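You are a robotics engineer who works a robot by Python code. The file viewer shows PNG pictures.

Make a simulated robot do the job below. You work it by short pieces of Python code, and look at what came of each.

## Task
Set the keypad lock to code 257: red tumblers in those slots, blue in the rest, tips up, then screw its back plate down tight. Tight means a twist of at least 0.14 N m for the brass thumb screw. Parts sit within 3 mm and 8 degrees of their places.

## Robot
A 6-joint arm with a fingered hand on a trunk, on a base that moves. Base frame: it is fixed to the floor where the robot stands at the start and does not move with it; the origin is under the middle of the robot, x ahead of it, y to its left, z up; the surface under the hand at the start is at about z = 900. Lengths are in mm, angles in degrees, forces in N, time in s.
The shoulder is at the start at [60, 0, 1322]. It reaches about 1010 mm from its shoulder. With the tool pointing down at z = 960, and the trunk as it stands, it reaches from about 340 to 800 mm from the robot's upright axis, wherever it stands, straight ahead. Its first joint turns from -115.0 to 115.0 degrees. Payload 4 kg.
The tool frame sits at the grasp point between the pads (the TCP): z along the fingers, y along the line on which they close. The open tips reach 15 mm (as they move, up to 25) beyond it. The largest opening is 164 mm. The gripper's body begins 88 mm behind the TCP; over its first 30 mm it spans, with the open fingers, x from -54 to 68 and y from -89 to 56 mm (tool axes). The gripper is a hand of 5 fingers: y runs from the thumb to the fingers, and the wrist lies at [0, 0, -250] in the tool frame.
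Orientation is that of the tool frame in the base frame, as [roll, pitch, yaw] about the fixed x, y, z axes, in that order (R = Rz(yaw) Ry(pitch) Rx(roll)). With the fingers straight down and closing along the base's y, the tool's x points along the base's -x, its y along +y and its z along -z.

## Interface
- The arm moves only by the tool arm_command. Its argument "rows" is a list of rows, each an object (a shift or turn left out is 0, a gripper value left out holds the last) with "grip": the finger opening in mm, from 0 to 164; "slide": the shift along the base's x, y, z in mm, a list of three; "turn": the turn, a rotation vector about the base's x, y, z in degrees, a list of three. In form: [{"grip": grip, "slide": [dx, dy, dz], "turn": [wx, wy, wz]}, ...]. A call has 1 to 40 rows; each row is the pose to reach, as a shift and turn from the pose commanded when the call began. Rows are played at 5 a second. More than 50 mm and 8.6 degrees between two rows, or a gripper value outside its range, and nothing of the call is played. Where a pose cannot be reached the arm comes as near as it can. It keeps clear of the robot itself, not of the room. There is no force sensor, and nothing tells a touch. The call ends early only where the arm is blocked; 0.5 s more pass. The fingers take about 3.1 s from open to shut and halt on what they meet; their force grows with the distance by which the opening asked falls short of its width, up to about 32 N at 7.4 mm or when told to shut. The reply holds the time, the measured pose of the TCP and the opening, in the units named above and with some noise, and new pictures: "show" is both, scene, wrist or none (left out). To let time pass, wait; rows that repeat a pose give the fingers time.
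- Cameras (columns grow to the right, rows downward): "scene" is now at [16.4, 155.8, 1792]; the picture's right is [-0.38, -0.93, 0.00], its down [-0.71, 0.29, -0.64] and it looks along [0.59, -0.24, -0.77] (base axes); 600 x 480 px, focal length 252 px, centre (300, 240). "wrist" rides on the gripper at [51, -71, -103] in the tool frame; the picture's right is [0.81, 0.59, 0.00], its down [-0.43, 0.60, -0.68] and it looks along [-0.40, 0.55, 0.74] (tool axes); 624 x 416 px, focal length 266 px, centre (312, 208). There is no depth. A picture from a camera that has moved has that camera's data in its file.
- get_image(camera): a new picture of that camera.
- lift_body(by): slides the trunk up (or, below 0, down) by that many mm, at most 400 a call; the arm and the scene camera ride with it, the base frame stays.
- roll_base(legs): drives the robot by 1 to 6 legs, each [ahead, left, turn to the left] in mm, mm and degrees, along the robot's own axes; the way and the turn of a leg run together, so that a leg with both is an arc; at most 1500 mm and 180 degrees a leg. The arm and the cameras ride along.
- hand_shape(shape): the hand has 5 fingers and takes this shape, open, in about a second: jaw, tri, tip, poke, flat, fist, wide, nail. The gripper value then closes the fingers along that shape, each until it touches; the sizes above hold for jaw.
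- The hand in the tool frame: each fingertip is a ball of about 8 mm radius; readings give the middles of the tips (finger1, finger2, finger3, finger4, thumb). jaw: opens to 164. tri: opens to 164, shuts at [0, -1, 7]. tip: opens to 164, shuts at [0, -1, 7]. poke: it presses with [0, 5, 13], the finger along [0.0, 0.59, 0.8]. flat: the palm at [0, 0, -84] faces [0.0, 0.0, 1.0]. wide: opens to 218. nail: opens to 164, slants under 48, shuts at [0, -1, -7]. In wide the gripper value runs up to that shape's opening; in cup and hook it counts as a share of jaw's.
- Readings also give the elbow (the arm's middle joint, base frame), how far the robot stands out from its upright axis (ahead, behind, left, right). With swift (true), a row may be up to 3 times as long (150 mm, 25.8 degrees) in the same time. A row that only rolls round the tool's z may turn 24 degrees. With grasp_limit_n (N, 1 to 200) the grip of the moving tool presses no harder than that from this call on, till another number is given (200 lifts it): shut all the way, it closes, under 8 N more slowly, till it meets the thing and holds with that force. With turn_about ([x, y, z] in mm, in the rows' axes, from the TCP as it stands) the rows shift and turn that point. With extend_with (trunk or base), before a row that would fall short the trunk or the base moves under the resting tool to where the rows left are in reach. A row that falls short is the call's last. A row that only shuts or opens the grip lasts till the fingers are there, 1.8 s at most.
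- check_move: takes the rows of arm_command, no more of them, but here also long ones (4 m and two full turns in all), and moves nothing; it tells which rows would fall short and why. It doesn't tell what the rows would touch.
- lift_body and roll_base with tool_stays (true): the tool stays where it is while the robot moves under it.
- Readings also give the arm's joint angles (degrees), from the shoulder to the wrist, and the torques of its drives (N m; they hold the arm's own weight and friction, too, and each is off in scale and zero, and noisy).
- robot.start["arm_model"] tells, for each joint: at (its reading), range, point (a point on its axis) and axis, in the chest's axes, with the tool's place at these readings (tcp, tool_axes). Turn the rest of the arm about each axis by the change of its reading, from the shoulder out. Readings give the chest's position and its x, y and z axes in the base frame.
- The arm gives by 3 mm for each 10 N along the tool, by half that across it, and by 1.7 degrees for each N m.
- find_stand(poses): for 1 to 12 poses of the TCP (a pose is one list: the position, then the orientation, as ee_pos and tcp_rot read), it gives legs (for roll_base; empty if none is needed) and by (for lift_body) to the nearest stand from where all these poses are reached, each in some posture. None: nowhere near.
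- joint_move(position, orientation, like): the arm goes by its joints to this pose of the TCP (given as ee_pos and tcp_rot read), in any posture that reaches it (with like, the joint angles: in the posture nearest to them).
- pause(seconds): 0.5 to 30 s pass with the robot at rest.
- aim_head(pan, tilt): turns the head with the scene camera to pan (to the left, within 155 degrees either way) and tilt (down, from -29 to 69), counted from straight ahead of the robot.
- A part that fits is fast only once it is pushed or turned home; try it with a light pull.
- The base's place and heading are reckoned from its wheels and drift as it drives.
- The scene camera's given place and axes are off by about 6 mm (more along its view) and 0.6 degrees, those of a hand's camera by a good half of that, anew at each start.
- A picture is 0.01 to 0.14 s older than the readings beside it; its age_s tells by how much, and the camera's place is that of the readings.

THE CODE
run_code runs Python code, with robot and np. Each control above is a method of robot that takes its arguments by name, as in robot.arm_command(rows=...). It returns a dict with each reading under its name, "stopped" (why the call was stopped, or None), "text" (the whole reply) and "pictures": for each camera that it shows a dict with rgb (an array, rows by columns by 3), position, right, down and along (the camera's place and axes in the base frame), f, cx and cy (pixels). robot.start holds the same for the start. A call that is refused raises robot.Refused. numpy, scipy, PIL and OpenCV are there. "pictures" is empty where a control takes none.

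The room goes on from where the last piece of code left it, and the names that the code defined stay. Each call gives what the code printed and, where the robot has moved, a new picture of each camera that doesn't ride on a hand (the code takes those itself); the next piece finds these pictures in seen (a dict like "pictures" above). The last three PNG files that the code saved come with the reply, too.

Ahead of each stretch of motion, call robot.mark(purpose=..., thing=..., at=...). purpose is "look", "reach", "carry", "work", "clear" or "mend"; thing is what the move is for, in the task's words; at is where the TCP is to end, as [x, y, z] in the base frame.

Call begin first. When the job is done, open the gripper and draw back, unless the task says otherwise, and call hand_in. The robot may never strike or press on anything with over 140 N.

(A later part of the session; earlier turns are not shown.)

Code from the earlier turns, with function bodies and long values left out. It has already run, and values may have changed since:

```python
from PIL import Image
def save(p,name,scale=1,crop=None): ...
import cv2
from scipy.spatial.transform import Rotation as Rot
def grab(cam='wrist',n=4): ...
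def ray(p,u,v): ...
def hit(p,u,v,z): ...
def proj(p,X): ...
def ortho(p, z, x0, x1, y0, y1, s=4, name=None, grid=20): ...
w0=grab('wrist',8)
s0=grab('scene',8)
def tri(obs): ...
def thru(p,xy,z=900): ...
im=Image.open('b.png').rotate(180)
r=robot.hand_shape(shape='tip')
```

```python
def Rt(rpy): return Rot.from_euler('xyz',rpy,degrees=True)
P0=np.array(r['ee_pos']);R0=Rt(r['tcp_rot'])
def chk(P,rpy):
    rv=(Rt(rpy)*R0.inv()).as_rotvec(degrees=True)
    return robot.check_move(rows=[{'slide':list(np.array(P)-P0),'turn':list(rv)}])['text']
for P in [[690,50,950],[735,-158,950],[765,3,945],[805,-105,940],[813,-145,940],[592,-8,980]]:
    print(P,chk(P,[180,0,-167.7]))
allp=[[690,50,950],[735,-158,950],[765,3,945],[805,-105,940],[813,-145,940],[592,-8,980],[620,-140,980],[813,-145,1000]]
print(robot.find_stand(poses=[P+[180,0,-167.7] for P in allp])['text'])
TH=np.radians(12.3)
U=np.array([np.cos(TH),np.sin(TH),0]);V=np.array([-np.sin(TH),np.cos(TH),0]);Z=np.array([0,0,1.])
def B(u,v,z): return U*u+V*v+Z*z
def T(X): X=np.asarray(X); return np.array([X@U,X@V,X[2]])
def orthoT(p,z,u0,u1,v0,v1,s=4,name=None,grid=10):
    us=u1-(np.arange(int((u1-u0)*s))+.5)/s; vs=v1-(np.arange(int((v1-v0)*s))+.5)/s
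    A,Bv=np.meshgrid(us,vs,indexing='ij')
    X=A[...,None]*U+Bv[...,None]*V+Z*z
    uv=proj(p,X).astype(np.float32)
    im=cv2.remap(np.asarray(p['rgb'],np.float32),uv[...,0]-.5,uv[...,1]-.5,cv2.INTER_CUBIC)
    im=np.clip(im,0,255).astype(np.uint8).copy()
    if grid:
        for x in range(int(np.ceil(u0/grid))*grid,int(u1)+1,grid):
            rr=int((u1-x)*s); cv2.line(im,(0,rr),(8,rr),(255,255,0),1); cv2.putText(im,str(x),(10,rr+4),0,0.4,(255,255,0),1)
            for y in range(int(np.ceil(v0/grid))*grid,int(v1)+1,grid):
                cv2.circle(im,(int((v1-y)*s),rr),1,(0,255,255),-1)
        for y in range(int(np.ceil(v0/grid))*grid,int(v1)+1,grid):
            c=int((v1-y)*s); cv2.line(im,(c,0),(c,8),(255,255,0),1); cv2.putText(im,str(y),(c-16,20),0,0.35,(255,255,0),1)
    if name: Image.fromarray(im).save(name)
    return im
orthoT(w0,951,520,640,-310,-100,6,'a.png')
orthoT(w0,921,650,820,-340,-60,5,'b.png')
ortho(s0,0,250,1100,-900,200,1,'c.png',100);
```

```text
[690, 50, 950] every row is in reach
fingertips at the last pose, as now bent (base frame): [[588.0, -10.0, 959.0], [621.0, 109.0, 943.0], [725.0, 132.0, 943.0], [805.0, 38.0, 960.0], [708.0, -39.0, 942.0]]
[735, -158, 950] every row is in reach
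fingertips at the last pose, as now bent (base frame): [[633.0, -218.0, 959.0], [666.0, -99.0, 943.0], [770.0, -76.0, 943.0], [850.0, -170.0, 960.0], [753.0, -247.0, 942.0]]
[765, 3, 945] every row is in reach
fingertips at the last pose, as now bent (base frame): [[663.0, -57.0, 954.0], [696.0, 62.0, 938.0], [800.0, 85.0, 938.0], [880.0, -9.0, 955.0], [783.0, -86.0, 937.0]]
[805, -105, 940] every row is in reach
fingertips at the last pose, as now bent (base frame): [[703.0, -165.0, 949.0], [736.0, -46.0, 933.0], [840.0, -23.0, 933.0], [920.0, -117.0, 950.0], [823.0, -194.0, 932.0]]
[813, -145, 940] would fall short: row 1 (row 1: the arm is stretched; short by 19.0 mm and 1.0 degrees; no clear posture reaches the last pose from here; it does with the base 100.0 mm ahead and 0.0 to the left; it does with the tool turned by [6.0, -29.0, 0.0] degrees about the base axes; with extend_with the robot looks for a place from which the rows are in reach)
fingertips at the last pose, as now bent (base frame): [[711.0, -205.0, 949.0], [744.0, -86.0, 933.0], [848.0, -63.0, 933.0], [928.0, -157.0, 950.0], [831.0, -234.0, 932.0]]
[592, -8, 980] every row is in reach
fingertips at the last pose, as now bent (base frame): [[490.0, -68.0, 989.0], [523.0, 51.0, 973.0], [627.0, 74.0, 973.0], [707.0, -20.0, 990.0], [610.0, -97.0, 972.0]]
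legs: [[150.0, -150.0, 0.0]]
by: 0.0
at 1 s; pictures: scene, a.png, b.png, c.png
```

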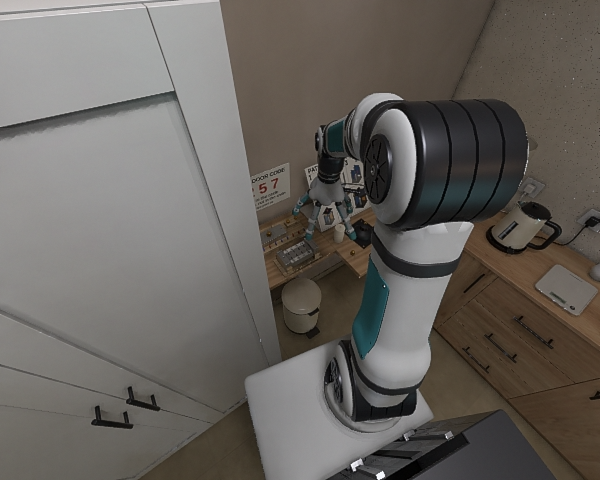

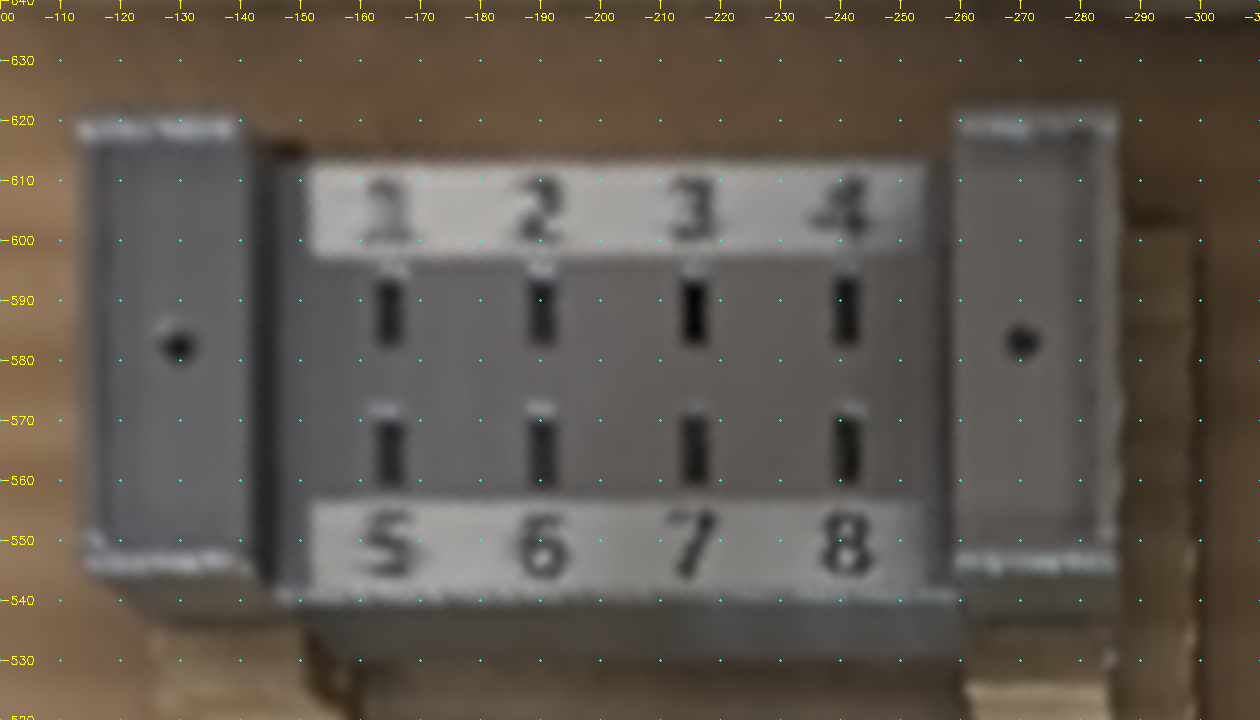

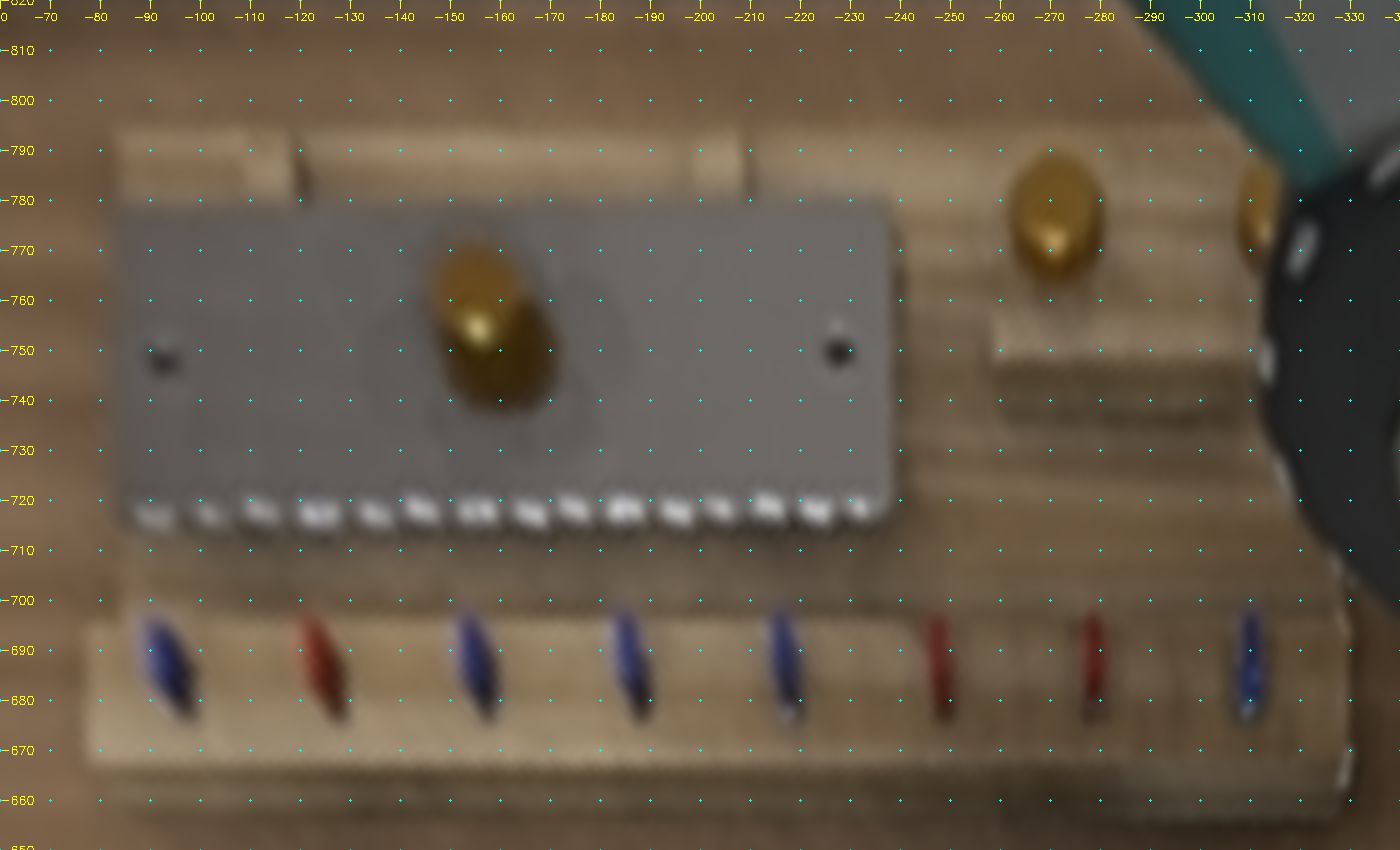

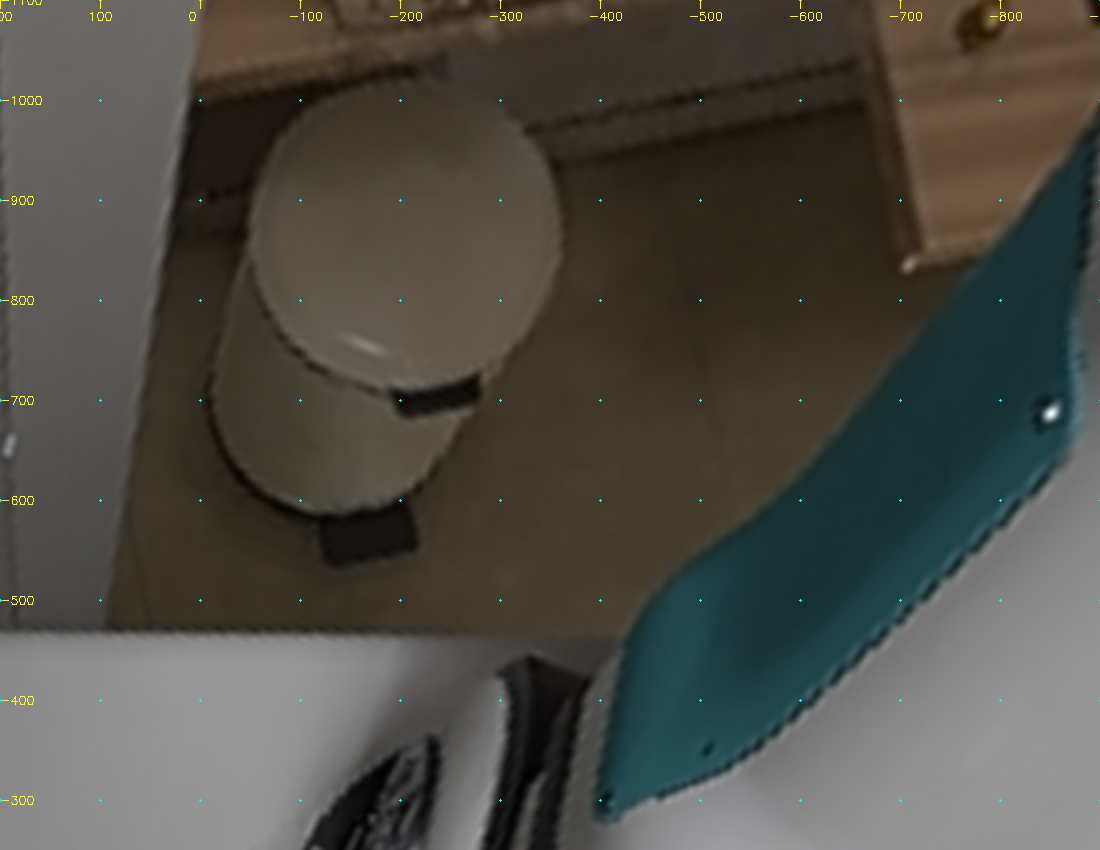

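```python
robot.mark(purpose='reach',thing='blue tumbler',at=[690,50,945])
r=robot.roll_base(legs=[[65,-75,0]]);print(r['text'])
w1=grab('wrist',6);s1=grab('scene',6)
save(w1,'a.png',2)
orthoT(w1,951,520,640,-310,-100,6,'b.png')
orthoT(w1,921,650,820,-340,-60,5,'c.png');
```

```text
t: 2.5
ee_pos: [568.0, -201.6, 1234.8]
tcp_rot: [-179.9, -0.2, -179.9]
grip_width: 163.8
shape: tip
fingertips: [[112.4, -36.4, -10.9], [52.5, 72.5, 6.9], [-52.8, 73.7, 7.9], [-112.7, -36.4, -10.9], [-0.4, -90.4, 7.6]]
joint angles: [16.0, 9.3, 0.0, 112.2, -0.1, 58.5, -106.0]
joint torques: [0.77, -18.46, -0.02, -13.58, 0.06, 0.16, -0.02]
elbow: [214.8, -101.3, 1662.0]
trunk travel left (down, up): [-850.0, 140.0]
robot x, y, heading: [64.9, -74.7, 0.2]
stands out: [630.0, 351.0, 318.0, 318.0]
chest position: [65.7, -74.5, 1321.5]
chest axes: [[1.0, 0.001, -0.0015], [-0.001, 1.0, 0.0], [0.0015, 0.0, 1.0]]
head pan, tilt: [-22.2, 50.3]
at 2 s; pictures: scene, a.png, b.png, c.png
```

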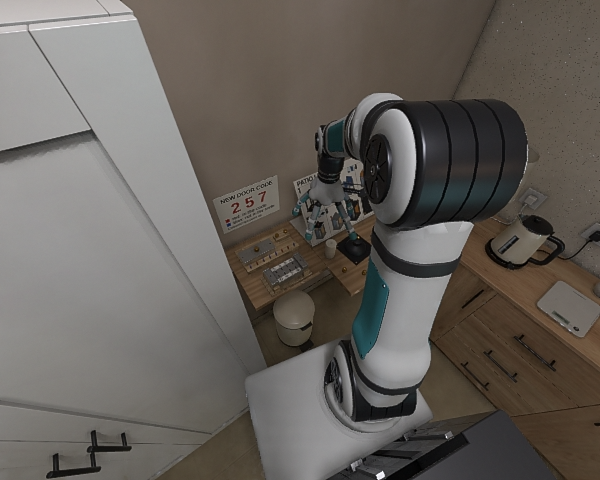

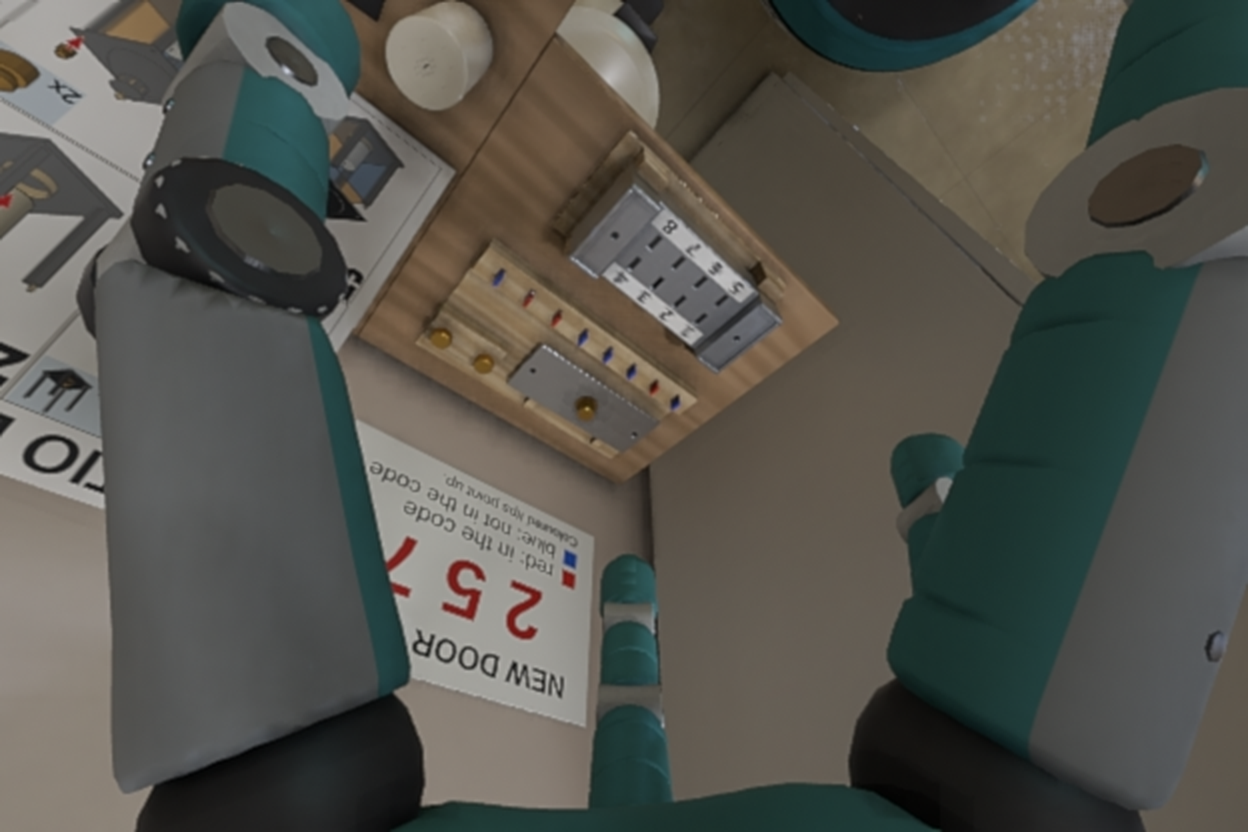

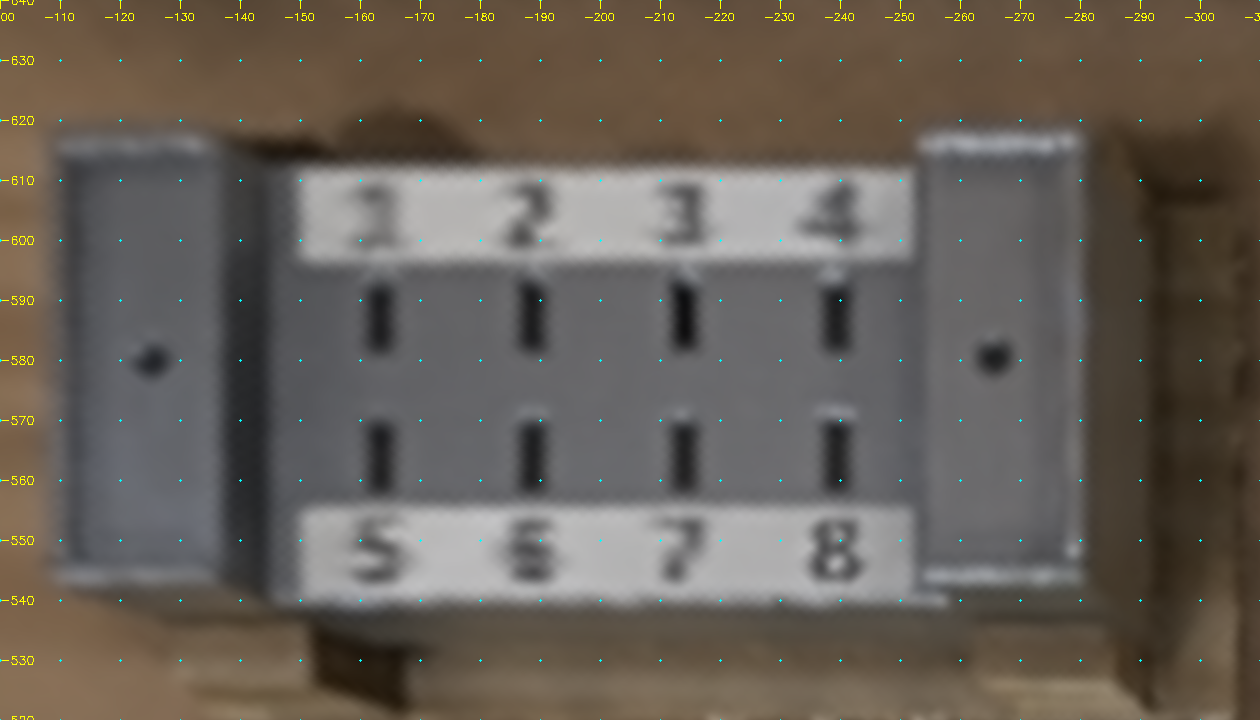

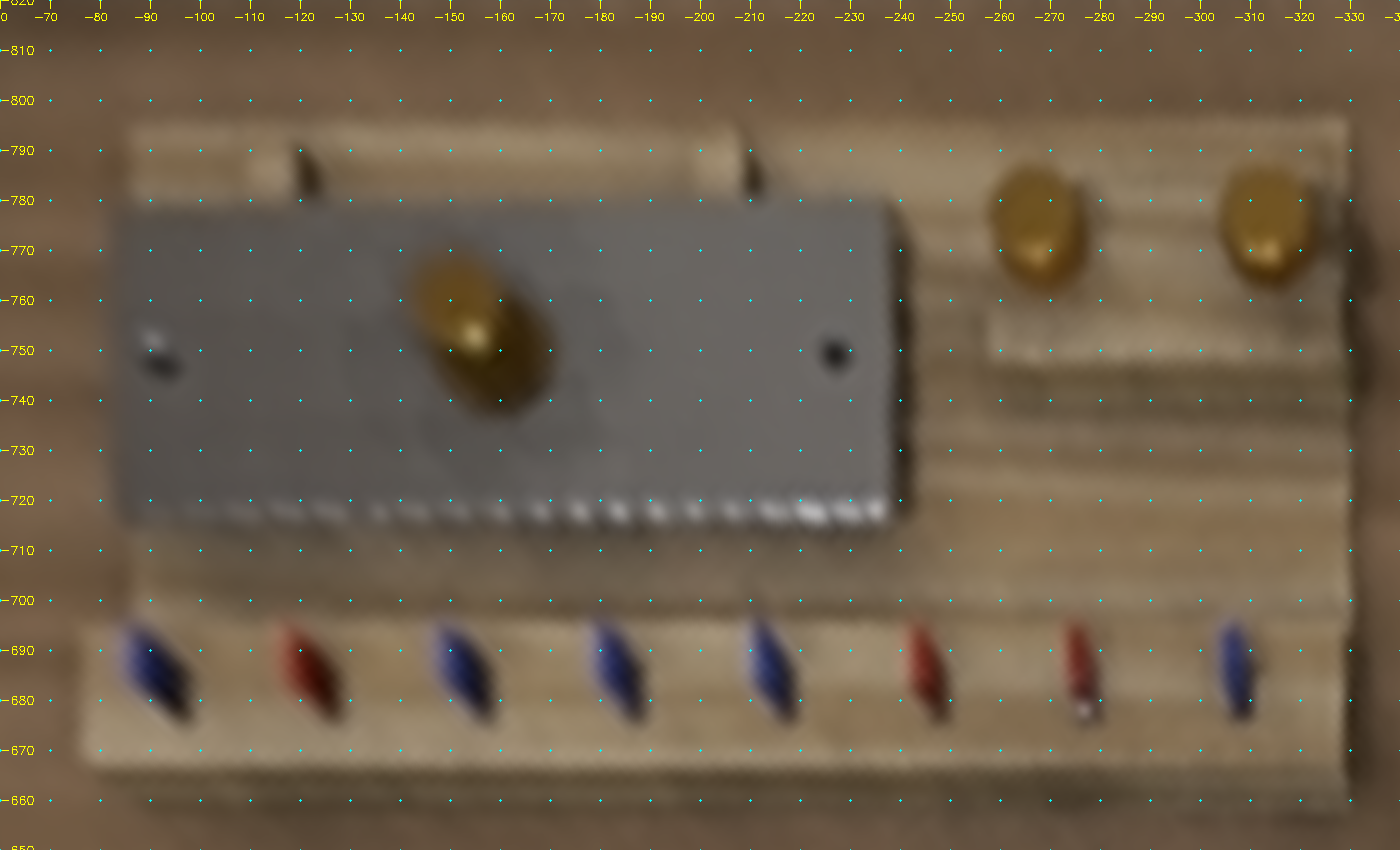

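```python
from scipy.spatial.transform import Slerp
RT=Rot.from_euler('z',TH)
def ori(yaw,lean=0):
    # yaw in table frame; lean>0 lifts the robot-side of the hand
    return RT*Rot.from_euler('y',lean,degrees=True)*Rot.from_euler('z',yaw,degrees=True)*Rot.from_euler('x',180,degrees=True)
S={'P':np.array(r['ee_pos']),'R':Rt(r['tcp_rot']),'g':164.}
LOG=[]
def play(poses,grips=None,**kw):
    rows=[]
    for i,(P,R) in enumerate(poses):
        row={'slide':[float(a) for a in P-S['P']],'turn':[float(a) for a in (R*S['R'].inv()).as_rotvec(degrees=True)]}
        if grips is not None and grips[i] is not None: row['grip']=float(grips[i])
        rows.append(row)
    global r
    r=robot.arm_command(rows=rows,**kw)
    S['P']=np.array(poses[-1][0]);S['R']=poses[-1][1]
    if grips is not None:
        gg=[g for g in grips if g is not None]
        if gg: S['g']=gg[-1]
    LOG.append(r)
    e=(Rt(r['tcp_rot'])*S['R'].inv()).as_rotvec(degrees=True)
    print('t',r['t'],'stop',r['stopped'],'tcpT',T(r['ee_pos']),'err',T(np.array(r['ee_pos'])-S['P']),'rot err',T(e),'grip',r['grip_width'])
    if r['stopped']: print(r['text'])
    return r
def seg(P0,R0,P1,R1,n,ease=True):
    s=np.arange(1,n+1)/n
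    if ease: s=0.5*s+0.5*(3*s**2-2*s**3)
    sl=Slerp([0,1],Rot.concatenate([R0,R1]))
    return [(P0+(P1-P0)*a,sl(min(a,1.))) for a in s]
def go(P,R=None,grip=None,step=30,astep=6.5,**kw):
    R=S['R'] if R is None else R
    n=int(max(1,np.ceil(np.linalg.norm(P-S['P'])/step),np.ceil(np.degrees((R*S['R'].inv()).magnitude())/astep)))
    return play(seg(S['P'],S['R'],np.asarray(P,float),R,n),None if grip is None else [grip]*n,**kw)
RG=ori(0,12)
print(np.round(RT.inv().as_matrix()@RG.as_matrix(),2)*100,(RG*S['R'].inv()).as_rotvec(degrees=True))
A=B(645,-165,1070)
ps=seg(S['P'],S['R'],A,RG,25)
rows=[{'slide':list(P-S['P']),'turn':list((R*S['R'].inv()).as_rotvec(degrees=True))} for P,R in ps]
c=robot.check_move(rows=rows)['text'];print(c)
if c.startswith('every'):
    robot.mark(purpose='reach',thing='blue tumbler',at=list(B(682,-98,940)))
    play(ps,[20]*25);print(r['text'])
    w2=grab('wrist',6);save(w2,'a.png',2)
```

```text
[[  98.    0.  -21.]
 [  -0. -100.   -0.]
 [ -21.    0.  -98.]] [ -17.8   -2.1 -166.9]
every row is in reach
fingertips at the last pose, as now bent (base frame): [[766.0, 36.0, 1058.0], [729.0, -84.0, 1053.0], [627.0, -106.0, 1075.0], [552.0, -11.0, 1105.0], [643.0, 64.0, 1064.0]]
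t 8.4 stop None tcpT [ 643.4 -164.1 1071.7] err [-1.6  0.9  1.7] rot err [-0.   0.3  0.2] grip 20.7
t: 8.4
ee_pos: [663.6, -23.3, 1071.7]
tcp_rot: [180.0, 12.3, 12.5]
grip_width: 20.7
shape: tip
fingertips: [[112.4, -36.4, -10.9], [9.7, 14.0, 6.9], [-10.6, 14.0, 5.9], [-107.3, -34.8, -6.9], [0.5, -19.3, 7.2]]
joint angles: [-5.8, 42.0, 0.0, 90.0, -1.5, 60.1, 84.1]
joint torques: [0.64, -28.39, 0.09, -12.26, 0.05, 0.39, 0.03]
elbow: [387.1, -46.0, 1555.3]
joints allow a turn about the tool's z of: [80.0, -250.0]
trunk travel left (down, up): [-850.0, 140.0]
robot x, y, heading: [64.9, -74.7, 0.2]
stands out: [714.0, 351.0, 318.0, 318.0]
chest position: [67.0, -73.5, 1321.8]
chest axes: [[1.0, 0.001, -0.0019], [-0.001, 1.0, -0.001], [0.0019, 0.001, 1.0]]
head pan, tilt: [-22.2, 50.3]
at 8 s; pictures: scene, a.png
```

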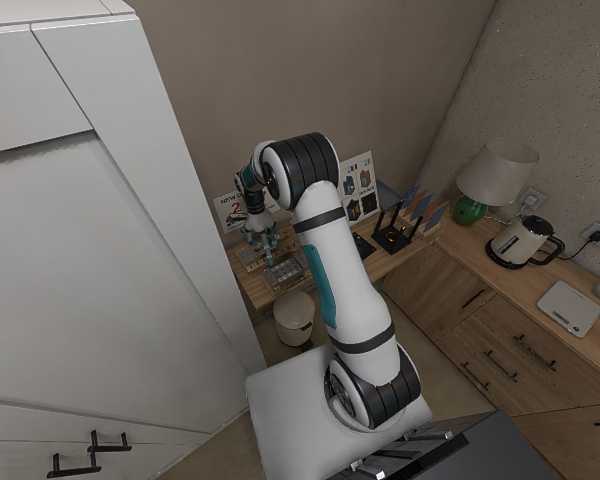

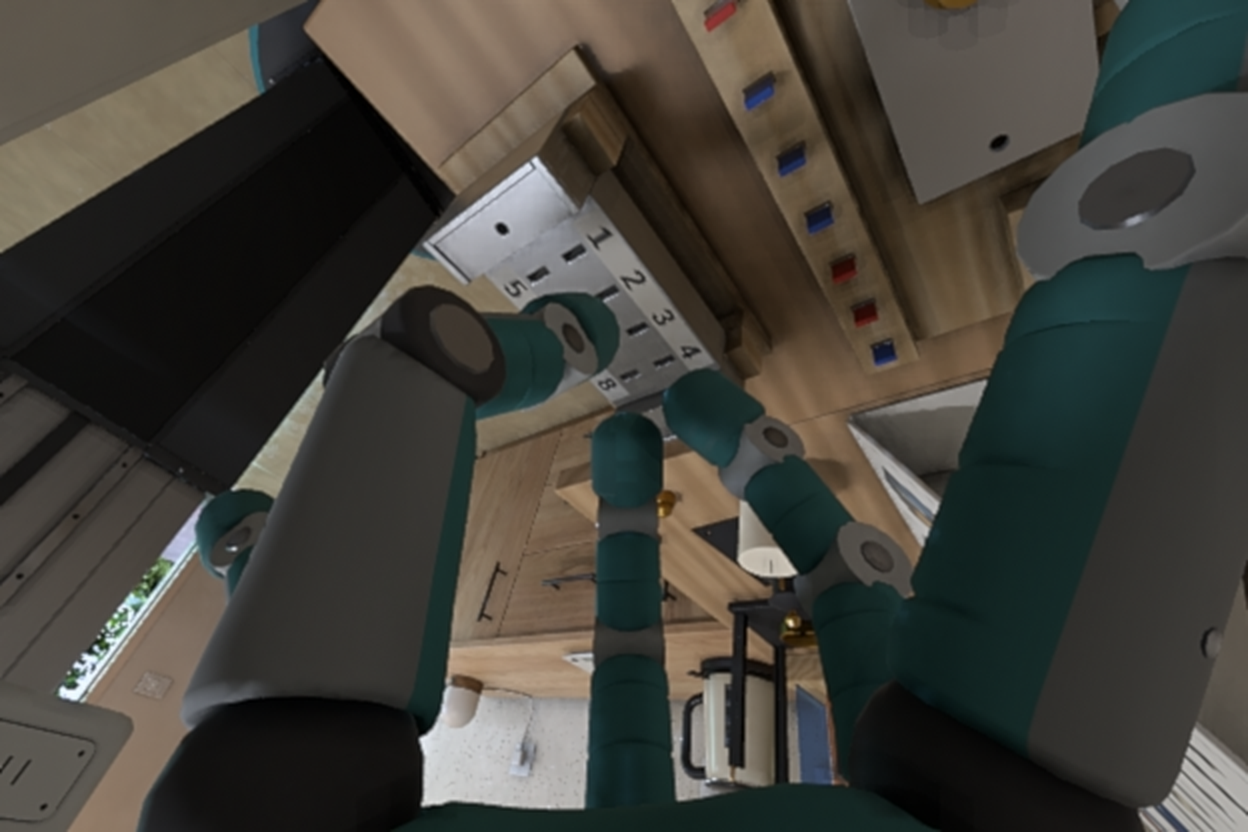

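```python
save(w2,'a.png',7,(330,0,480,200))
save(w2,'b.png',7,(200,50,390,230))
orthoT(w2,951,520,640,-310,-100,6,'c.png');
```

```text
at 8 s; pictures: a.png, b.png, c.png
```

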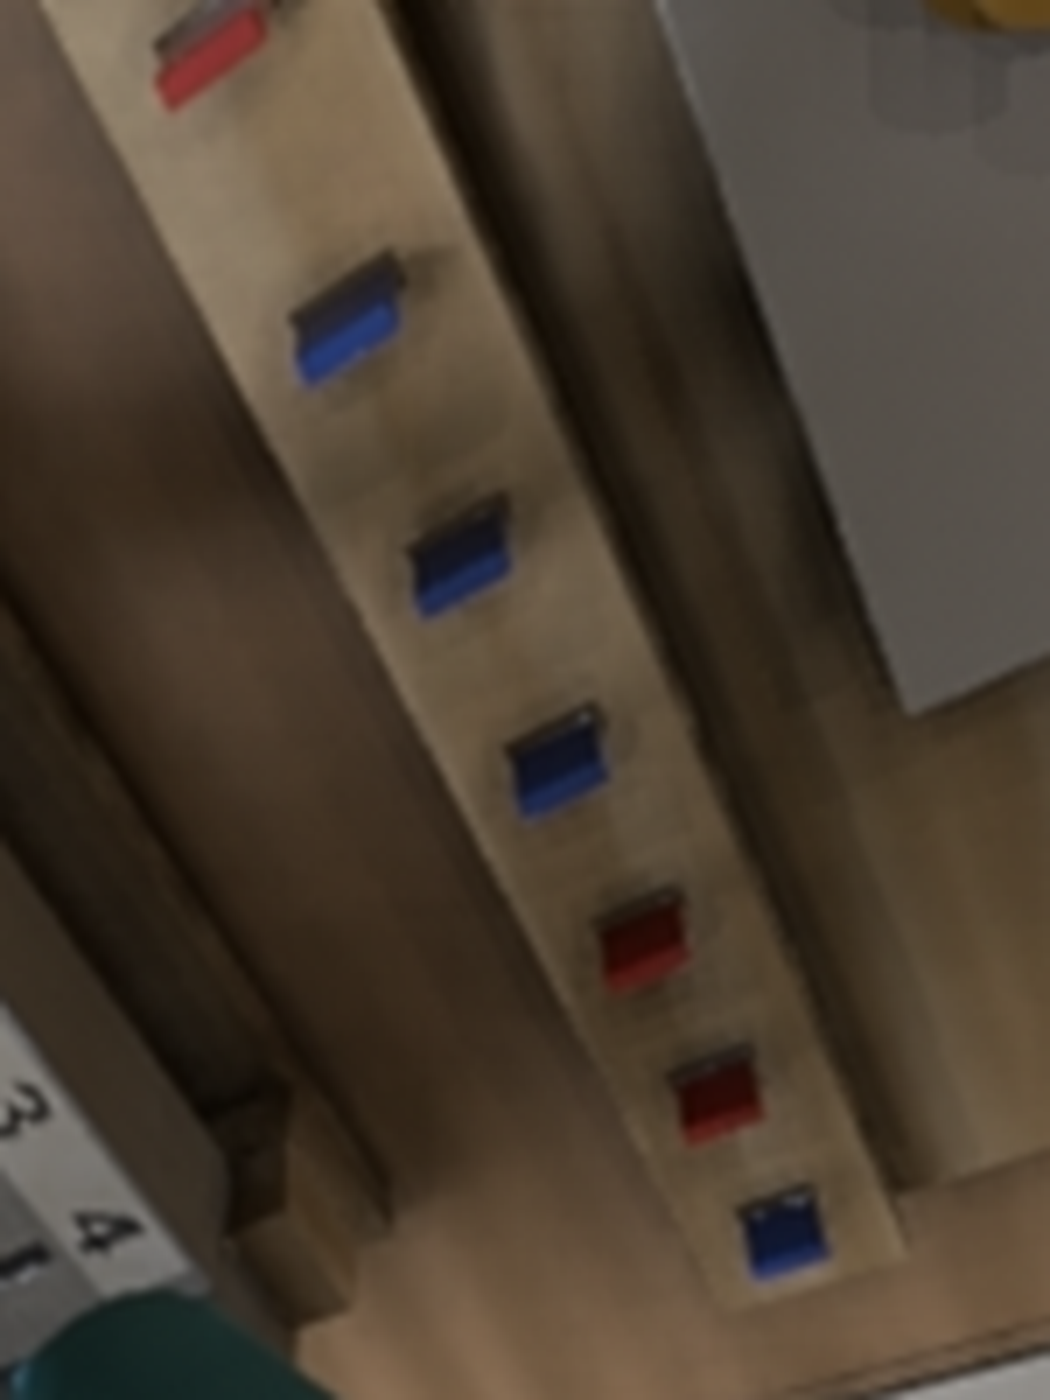

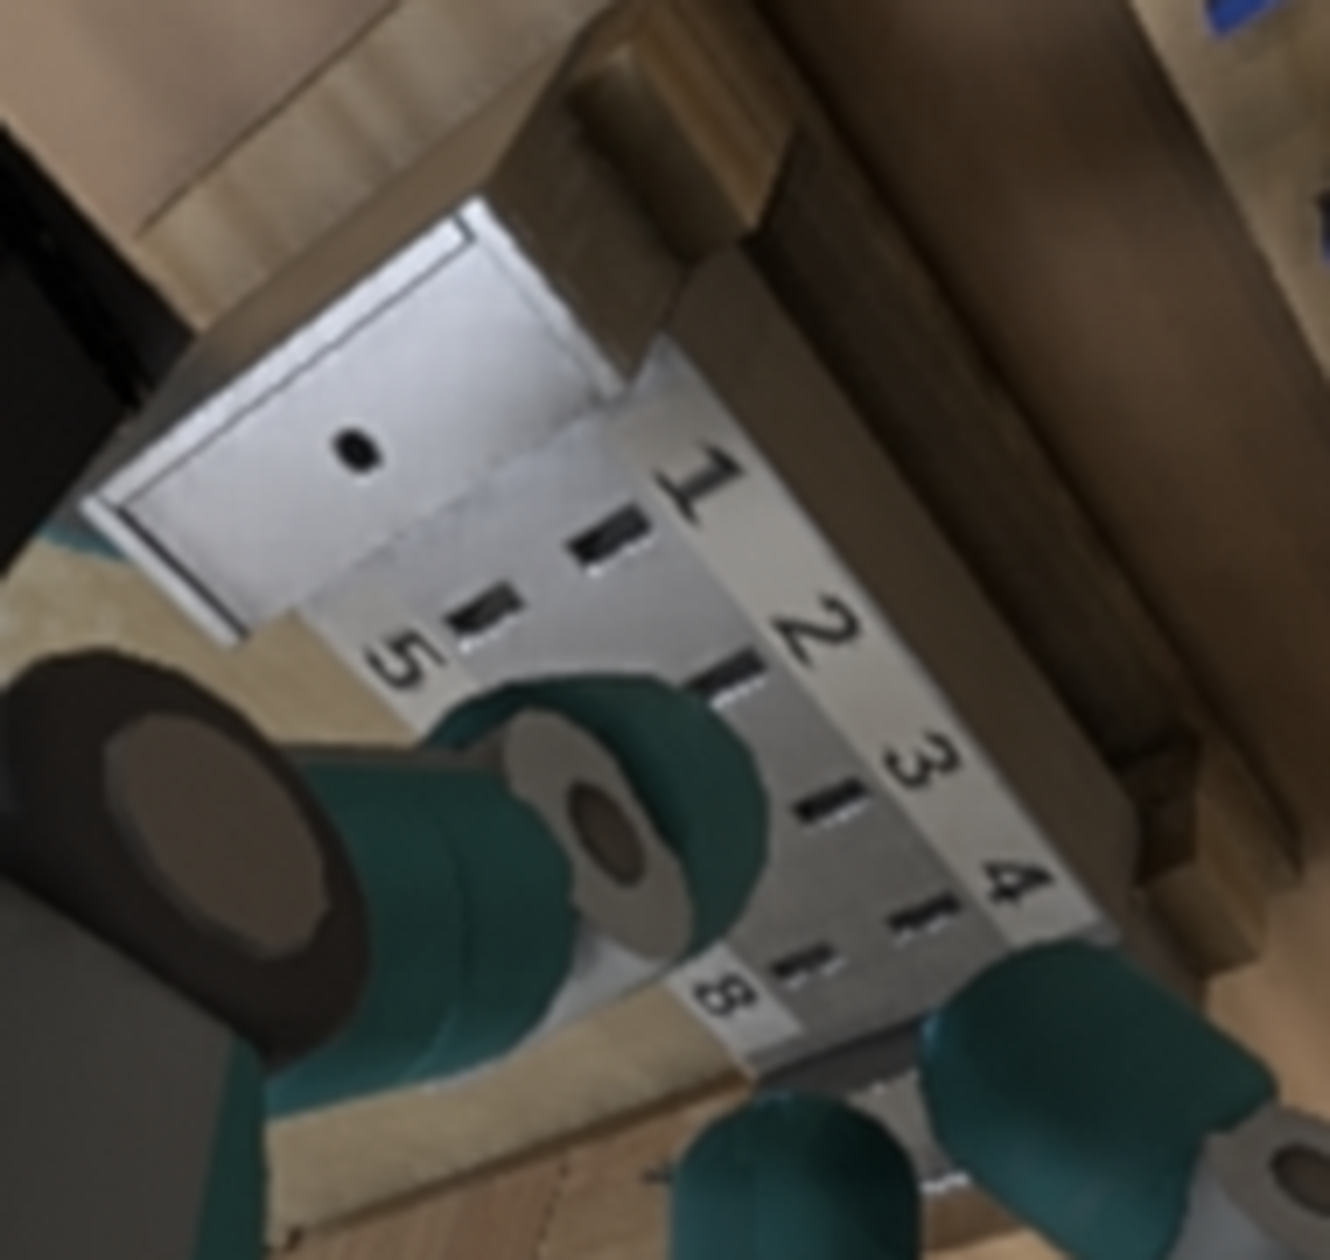

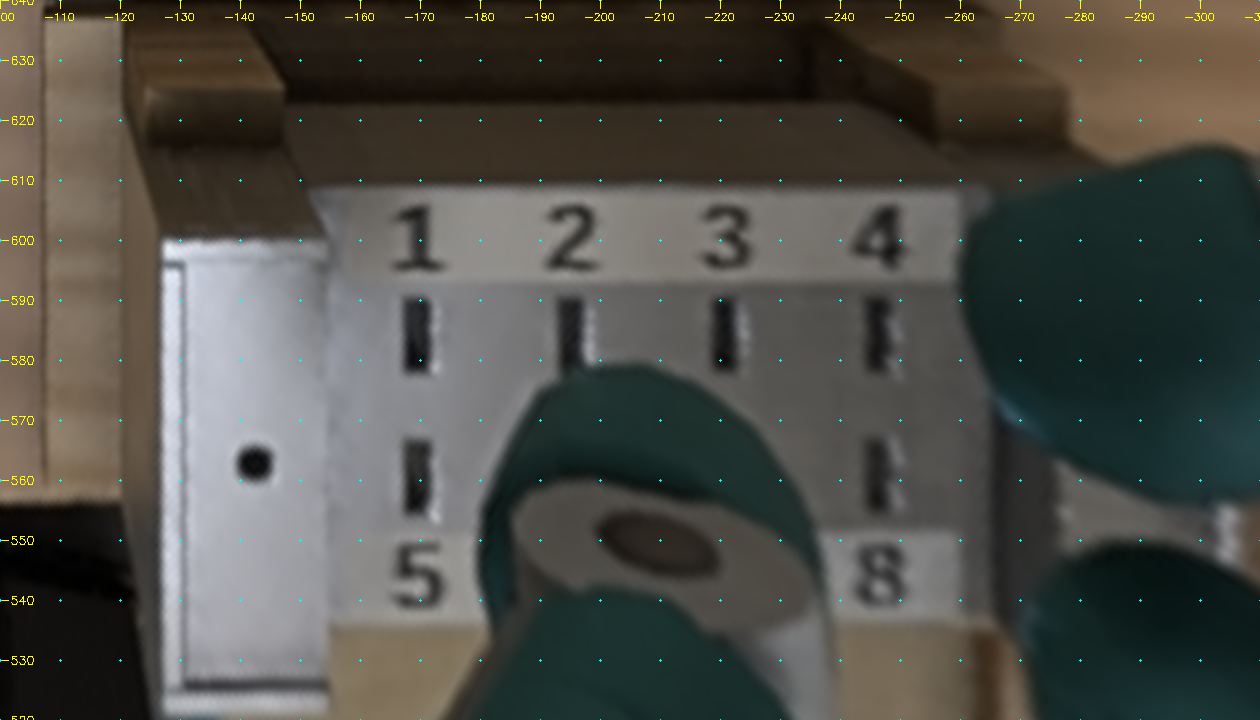

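```python
from scipy.optimize import least_squares
from scipy import ndimage as ndi
def patch(p,z,uc,vc,hu,hv,s=8):
    us=uc+np.arange(-hu*s,hu*s+1)/s; vs=vc+np.arange(-hv*s,hv*s+1)/s
    A,Bv=np.meshgrid(us,vs,indexing='ij')
    uv=proj(p,A[...,None]*U+Bv[...,None]*V+Z*z).astype(np.float32)
    return cv2.remap(np.asarray(p['rgb'],np.float32),uv[...,0]-.5,uv[...,1]-.5,cv2.INTER_CUBIC),A,Bv
def dark(p,z,uc,vc,hu,hv,lo=0.85):
    for it in range(4):
        im,A,Bv=patch(p,z,uc,vc,hu,hv); g=im.mean(-1)
        bg=np.median(np.r_[g[0],g[-1],g[:,0],g[:,-1]]); mn=np.percentile(g,3)
        w=np.clip(((mn+(bg-mn)*lo)-g)/((bg-mn)*0.5),0,1)
        uc=(w*A).sum()/w.sum(); vc=(w*Bv).sum()/w.sum()
    return proj(p,B(uc,vc,z)),(uc,vc)
VIEWS={'w0':w0,'w1':w1,'w2':w2}
OBS=[]
def add(vn,name,z,uc,vc,hu,hv):
    px,c=dark(VIEWS[vn],z,uc,vc,hu,hv); OBS.append((vn,name,px)); print(vn,name,np.round(c,1),end=' | ')
for vn,(u1,u5,v1,dv) in {'w0':(588,564.5,-165,-25.4),'w1':(587,564,-163.3,-25.4),'w2':(584,560.5,-169.5,-25.6)}.items():
    for i in range(8):
        if vn=='w2' and i in (1,5,6): continue
        add(vn,'s%d'%(i+1),951,u1 if i<4 else u5,v1+dv*(i%4),8,5)
    for i in range(8):
        if vn=='w2' and i in (5,6): continue
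        add(vn,'d%d'%(i+1),951,u1+16.7 if i<4 else u5-15.8,v1+dv*(i%4),6.5,7)
add('w0','hL',951,582,-130,6,6);add('w0','hR',951,583,-270,6,6)
add('w1','hL',951,580,-125,6,6);add('w1','hR',951,580.5,-265.5,6,6);add('w2','hL',951,562.7,-142.5,6,6)
add('w0','pR',921,749.5,-227.5,6,6);add('w1','pR',921,749,-227,6,6)
c=T(hit(w2,499.5,71.5,921));add('w2','pR',921,c[0],c[1],6,6)
ps=[robot.get_image(camera='wrist')['pictures']['wrist'] for i in range(6)]
print();print(np.array([q['position'] for q in ps]),np.array([q['along'] for q in ps])*1000)
orthoT(w2,935,650,800,-340,-100,5,'a.png');
```

```text
w0 s1 [ 587.6 -164.9] | w0 s2 [ 587.6 -190.4] | w0 s3 [ 587.7 -215.8] | w0 s4 [ 588.  -241.2] | w0 s5 [ 564.2 -165.1] | w0 s6 [ 563.9 -190.6] | w0 s7 [ 564.6 -215.9] | w0 s8 [ 564.9 -241.3] | w0 d1 [ 603.4 -164.9] | w0 d2 [ 604.9 -190.4] | w0 d3 [ 604.9 -216.2] | w0 d4 [ 604.3 -242.1] | w0 d5 [ 549.2 -165.1] | w0 d6 [ 548.8 -190.4] | w0 d7 [ 550.7 -215.9] | w0 d8 [ 549.5 -241.3] | w1 s1 [ 586.8 -163.3] | w1 s2 [ 587.1 -188.7] | w1 s3 [ 587.2 -214.1] | w1 s4 [ 586.9 -239.6] | w1 s5 [ 563.8 -163.4] | w1 s6 [ 563.6 -188.8] | w1 s7 [ 563.7 -214.1] | w1 s8 [ 563.7 -239.6] | w1 d1 [ 603.2 -162.7] | w1 d2 [ 604.1 -188.3] | w1 d3 [ 604.1 -214.4] | w1 d4 [ 604.  -239.7] | w1 d5 [ 547.8 -162.8] | w1 d6 [ 547.9 -188.3] | w1 d7 [ 549.7 -213.9] | w1 d8 [ 548.2 -239.4] | w2 s1 [ 584.1 -169.5] | w2 s3 [ 584.  -220.6] | w2 s4 [ 584.5 -246.1] | w2 s5 [ 560.5 -169.5] | w2 s8 [ 560.6 -246.1] | w2 d1 [ 600.7 -168.7] | w2 d2 [ 600.2 -195.5] | w2 d3 [ 600.4 -221.7] | w2 d4 [ 600.4 -247. ] | w2 d5 [ 543.9 -169.6] | w2 d8 [ 544.6 -246.7] | w0 hL [ 582. -130.] | w0 hR [ 582.9 -270.4] | w1 hL [ 579.7 -125.5] | w1 hR [ 580.2 -265.8] | w2 hL [ 562.7 -142.5] | w0 pR [ 749.3 -227.8] | w1 pR [ 748.9 -227.2] | w2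 pR [ 749.3 -230.1] | 
[[ 718.8   62.  1161.2]
 [ 718.8   62.  1161.2]
 [ 718.8   62.  1161.2]
 [ 718.8   62.  1161.2]
 [ 718.8   62.  1161.2]
 [ 718.8   62.  1161.2]] [[-412.7 -652.2 -635.9]
 [-412.7 -652.2 -635.9]
 [-412.7 -652.2 -635.9]
 [-412.7 -652.2 -635.9]
 [-412.7 -652.2 -635.9]
 [-412.7 -652.2 -635.9]]
at 8 s; pictures: a.png
```

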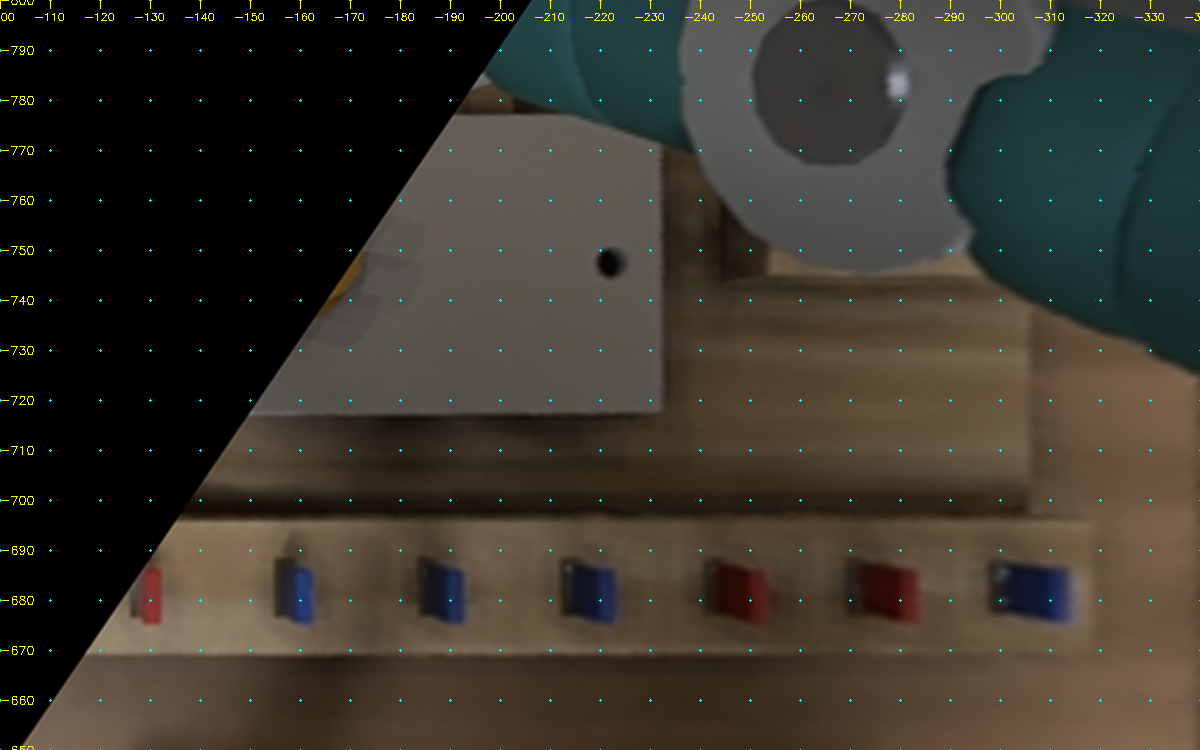

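```python
def camR(p): 
    M=np.stack([p['right'],p['down'],p['along']],1); u_,_,vt=np.linalg.svd(M); return u_@vt
def corr(p,m,d=None):
    Rc=camR(p); q=dict(p)
    pos=p['position']+Rc@m[:3]; R2=Rc@Rot.from_rotvec(m[3:6],degrees=True).as_matrix()
    if d is not None:
        pos=pos+d[:3]; R2=Rot.from_rotvec(d[3:6],degrees=True).as_matrix()@R2
    q['position']=pos;q['right'],q['down'],q['along']=R2[:,0],R2[:,1],R2[:,2]
    return q
def BA(verbose=True):
    global MOUNT,PTS,DV
    names=sorted(set(o[1] for o in OBS)); names=[n for n in names if sum(o[1]==n for o in OBS)>=2]
    vns=list(VIEWS)
    X0=[tri([(VIEWS[v]['position'],ray(VIEWS[v],*px)) for v,nn,px in OBS if nn==n])[0] for n in names]
    x0=np.r_[np.zeros(6+6*len(vns)),np.ravel(X0)]
    def res(x):
        m=x[:6];dv=x[6:6+6*len(vns)].reshape(-1,6);X=dict(zip(names,x[6+6*len(vns):].reshape(-1,3)))
        cs={v:corr(VIEWS[v],m,dv[i]) for i,v in enumerate(vns)}
        out=[(proj(cs[v],X[n])-px)/(0.25 if n[0] in 'sd' else 0.3) for v,n,px in OBS if n in X]
        out+=[m[:3]/3,m[3:]/0.35]
        for i,v in enumerate(vns):
            out.append(dv[i]/(np.array([2,2,.3,.05,.05,.3]) if v=='w0' else np.array([.25,.25,.25,.05,.05,.05])))
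        for grp in (['s%d'%i for i in range(1,9)],['d%d'%i for i in range(1,9)],['t%d'%i for i in range(1,9)],['hL','hR'],['pL','pR'],['k1','k2']):
            zz=np.array([X[n][2] for n in grp if n in X])
            if len(zz)>1: out.append((zz-zz.mean())/0.1)
        return np.concatenate(out)
    s=least_squares(res,x0,loss='soft_l1',x_scale='jac')
    x=s.x;MOUNT=x[:6];DV=dict(zip(vns,x[6:6+6*len(vns)].reshape(-1,6)));PTS=dict(zip(names,x[6+6*len(vns):].reshape(-1,3)))
    C=np.linalg.pinv(s.jac.T@s.jac)
    with np.printoptions(precision=2):
        print('mount',MOUNT,'sd',np.sqrt(np.diag(C))[:6],'rms',np.sqrt(np.mean(s.fun**2)))
        if verbose:
            for v in vns: print(v,DV[v])
            for n in names: print(n,T(PTS[n]))
BA()
```

```text
mount [-1.19 -0.45 -0.35 -0.01 -0.01  0.07] sd [1.42 2.53 2.44 0.22 0.25 0.28] rms 0.3944482414153134
w0 [-0.61  0.91  0.02  0.01 -0.   -0.1 ]
w1 [ 0.01 -0.02 -0.03 -0.01  0.    0.  ]
w2 [-0.    0.    0.02 -0.   -0.    0.  ]
d1 [ 602.25 -166.16  955.64]
d2 [ 602.3  -192.08  955.72]
d3 [ 602.38 -217.71  955.71]
d4 [ 602.16 -242.76  955.69]
d5 [ 547.16 -166.76  955.71]
d6 [ 547.13 -191.91  955.7 ]
d7 [ 548.83 -217.17  955.7 ]
d8 [ 547.53 -242.24  955.69]
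hL [ 574.34 -137.42  967.86]
hR [ 574.85 -271.73  967.85]
pR [ 748.56 -228.84  921.76]
s1 [ 585.91 -166.85  955.02]
s2 [ 585.92 -191.9   955.02]
s3 [ 585.85 -217.05  955.03]
s4 [ 586.06 -242.23  955.  ]
s5 [ 562.82 -166.87  955.03]
s6 [ 562.57 -192.02  955.02]
s7 [ 562.88 -217.02  955.02]
s8 [ 562.87 -242.15  955.03]
at 8 s; pictures: none, as the robot has not moved
```

```python
PINCH=np.array([0,-1,7.])
def meas(): return np.array(r['ee_pos']),Rt(r['tcp_rot'])
def Qnow(off=None):
    P,R=meas(); return T(P+R.apply(PINCH if off is None else off))
def tcp_for(q,R,off=None): return B(*q)-R.apply(PINCH if off is None else off)
BIAS=np.array(r['ee_pos'])-S['P']
RB=Rot.from_rotvec(B(0,0.3,0.2),degrees=True)
def look(name,n=5):
    VIEWS[name]=grab('wrist',n); VIEWS[name]['r']=r; return corr(VIEWS[name],MOUNT)
RGc=RB.inv()*RG
go(tcp_for((681.5,-100,968),RG)-BIAS,RGc,grip=14,step=22)
print(Qnow(),r['fingertips'],r['tcp_rot'],r['joint torques'])
c=look('w3');save(c,'a.png',2)
orthoT(c,938,650,720,-230,-70,8,'b.png');
```

```text
t 10.0 stop None tcpT [ 682.3 -101.7  974.2] err [-2.3  0.2  1.1] rot err [0.  0.2 0. ] grip 13.3
[ 680.9 -100.7  967.4] [[112.7, -37.2, -10.6], [9.0, 12.1, 6.1], [-9.2, 11.7, 7.2], [-112.3, -36.4, -10.8], [1.0, -15.5, 7.4]] [180.0, 11.9, 12.1] [0.26, -31.99, 0.2, -11.69, 0.23, 0.32, 0.04]
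at 10 s; pictures: scene, a.png, b.png
```

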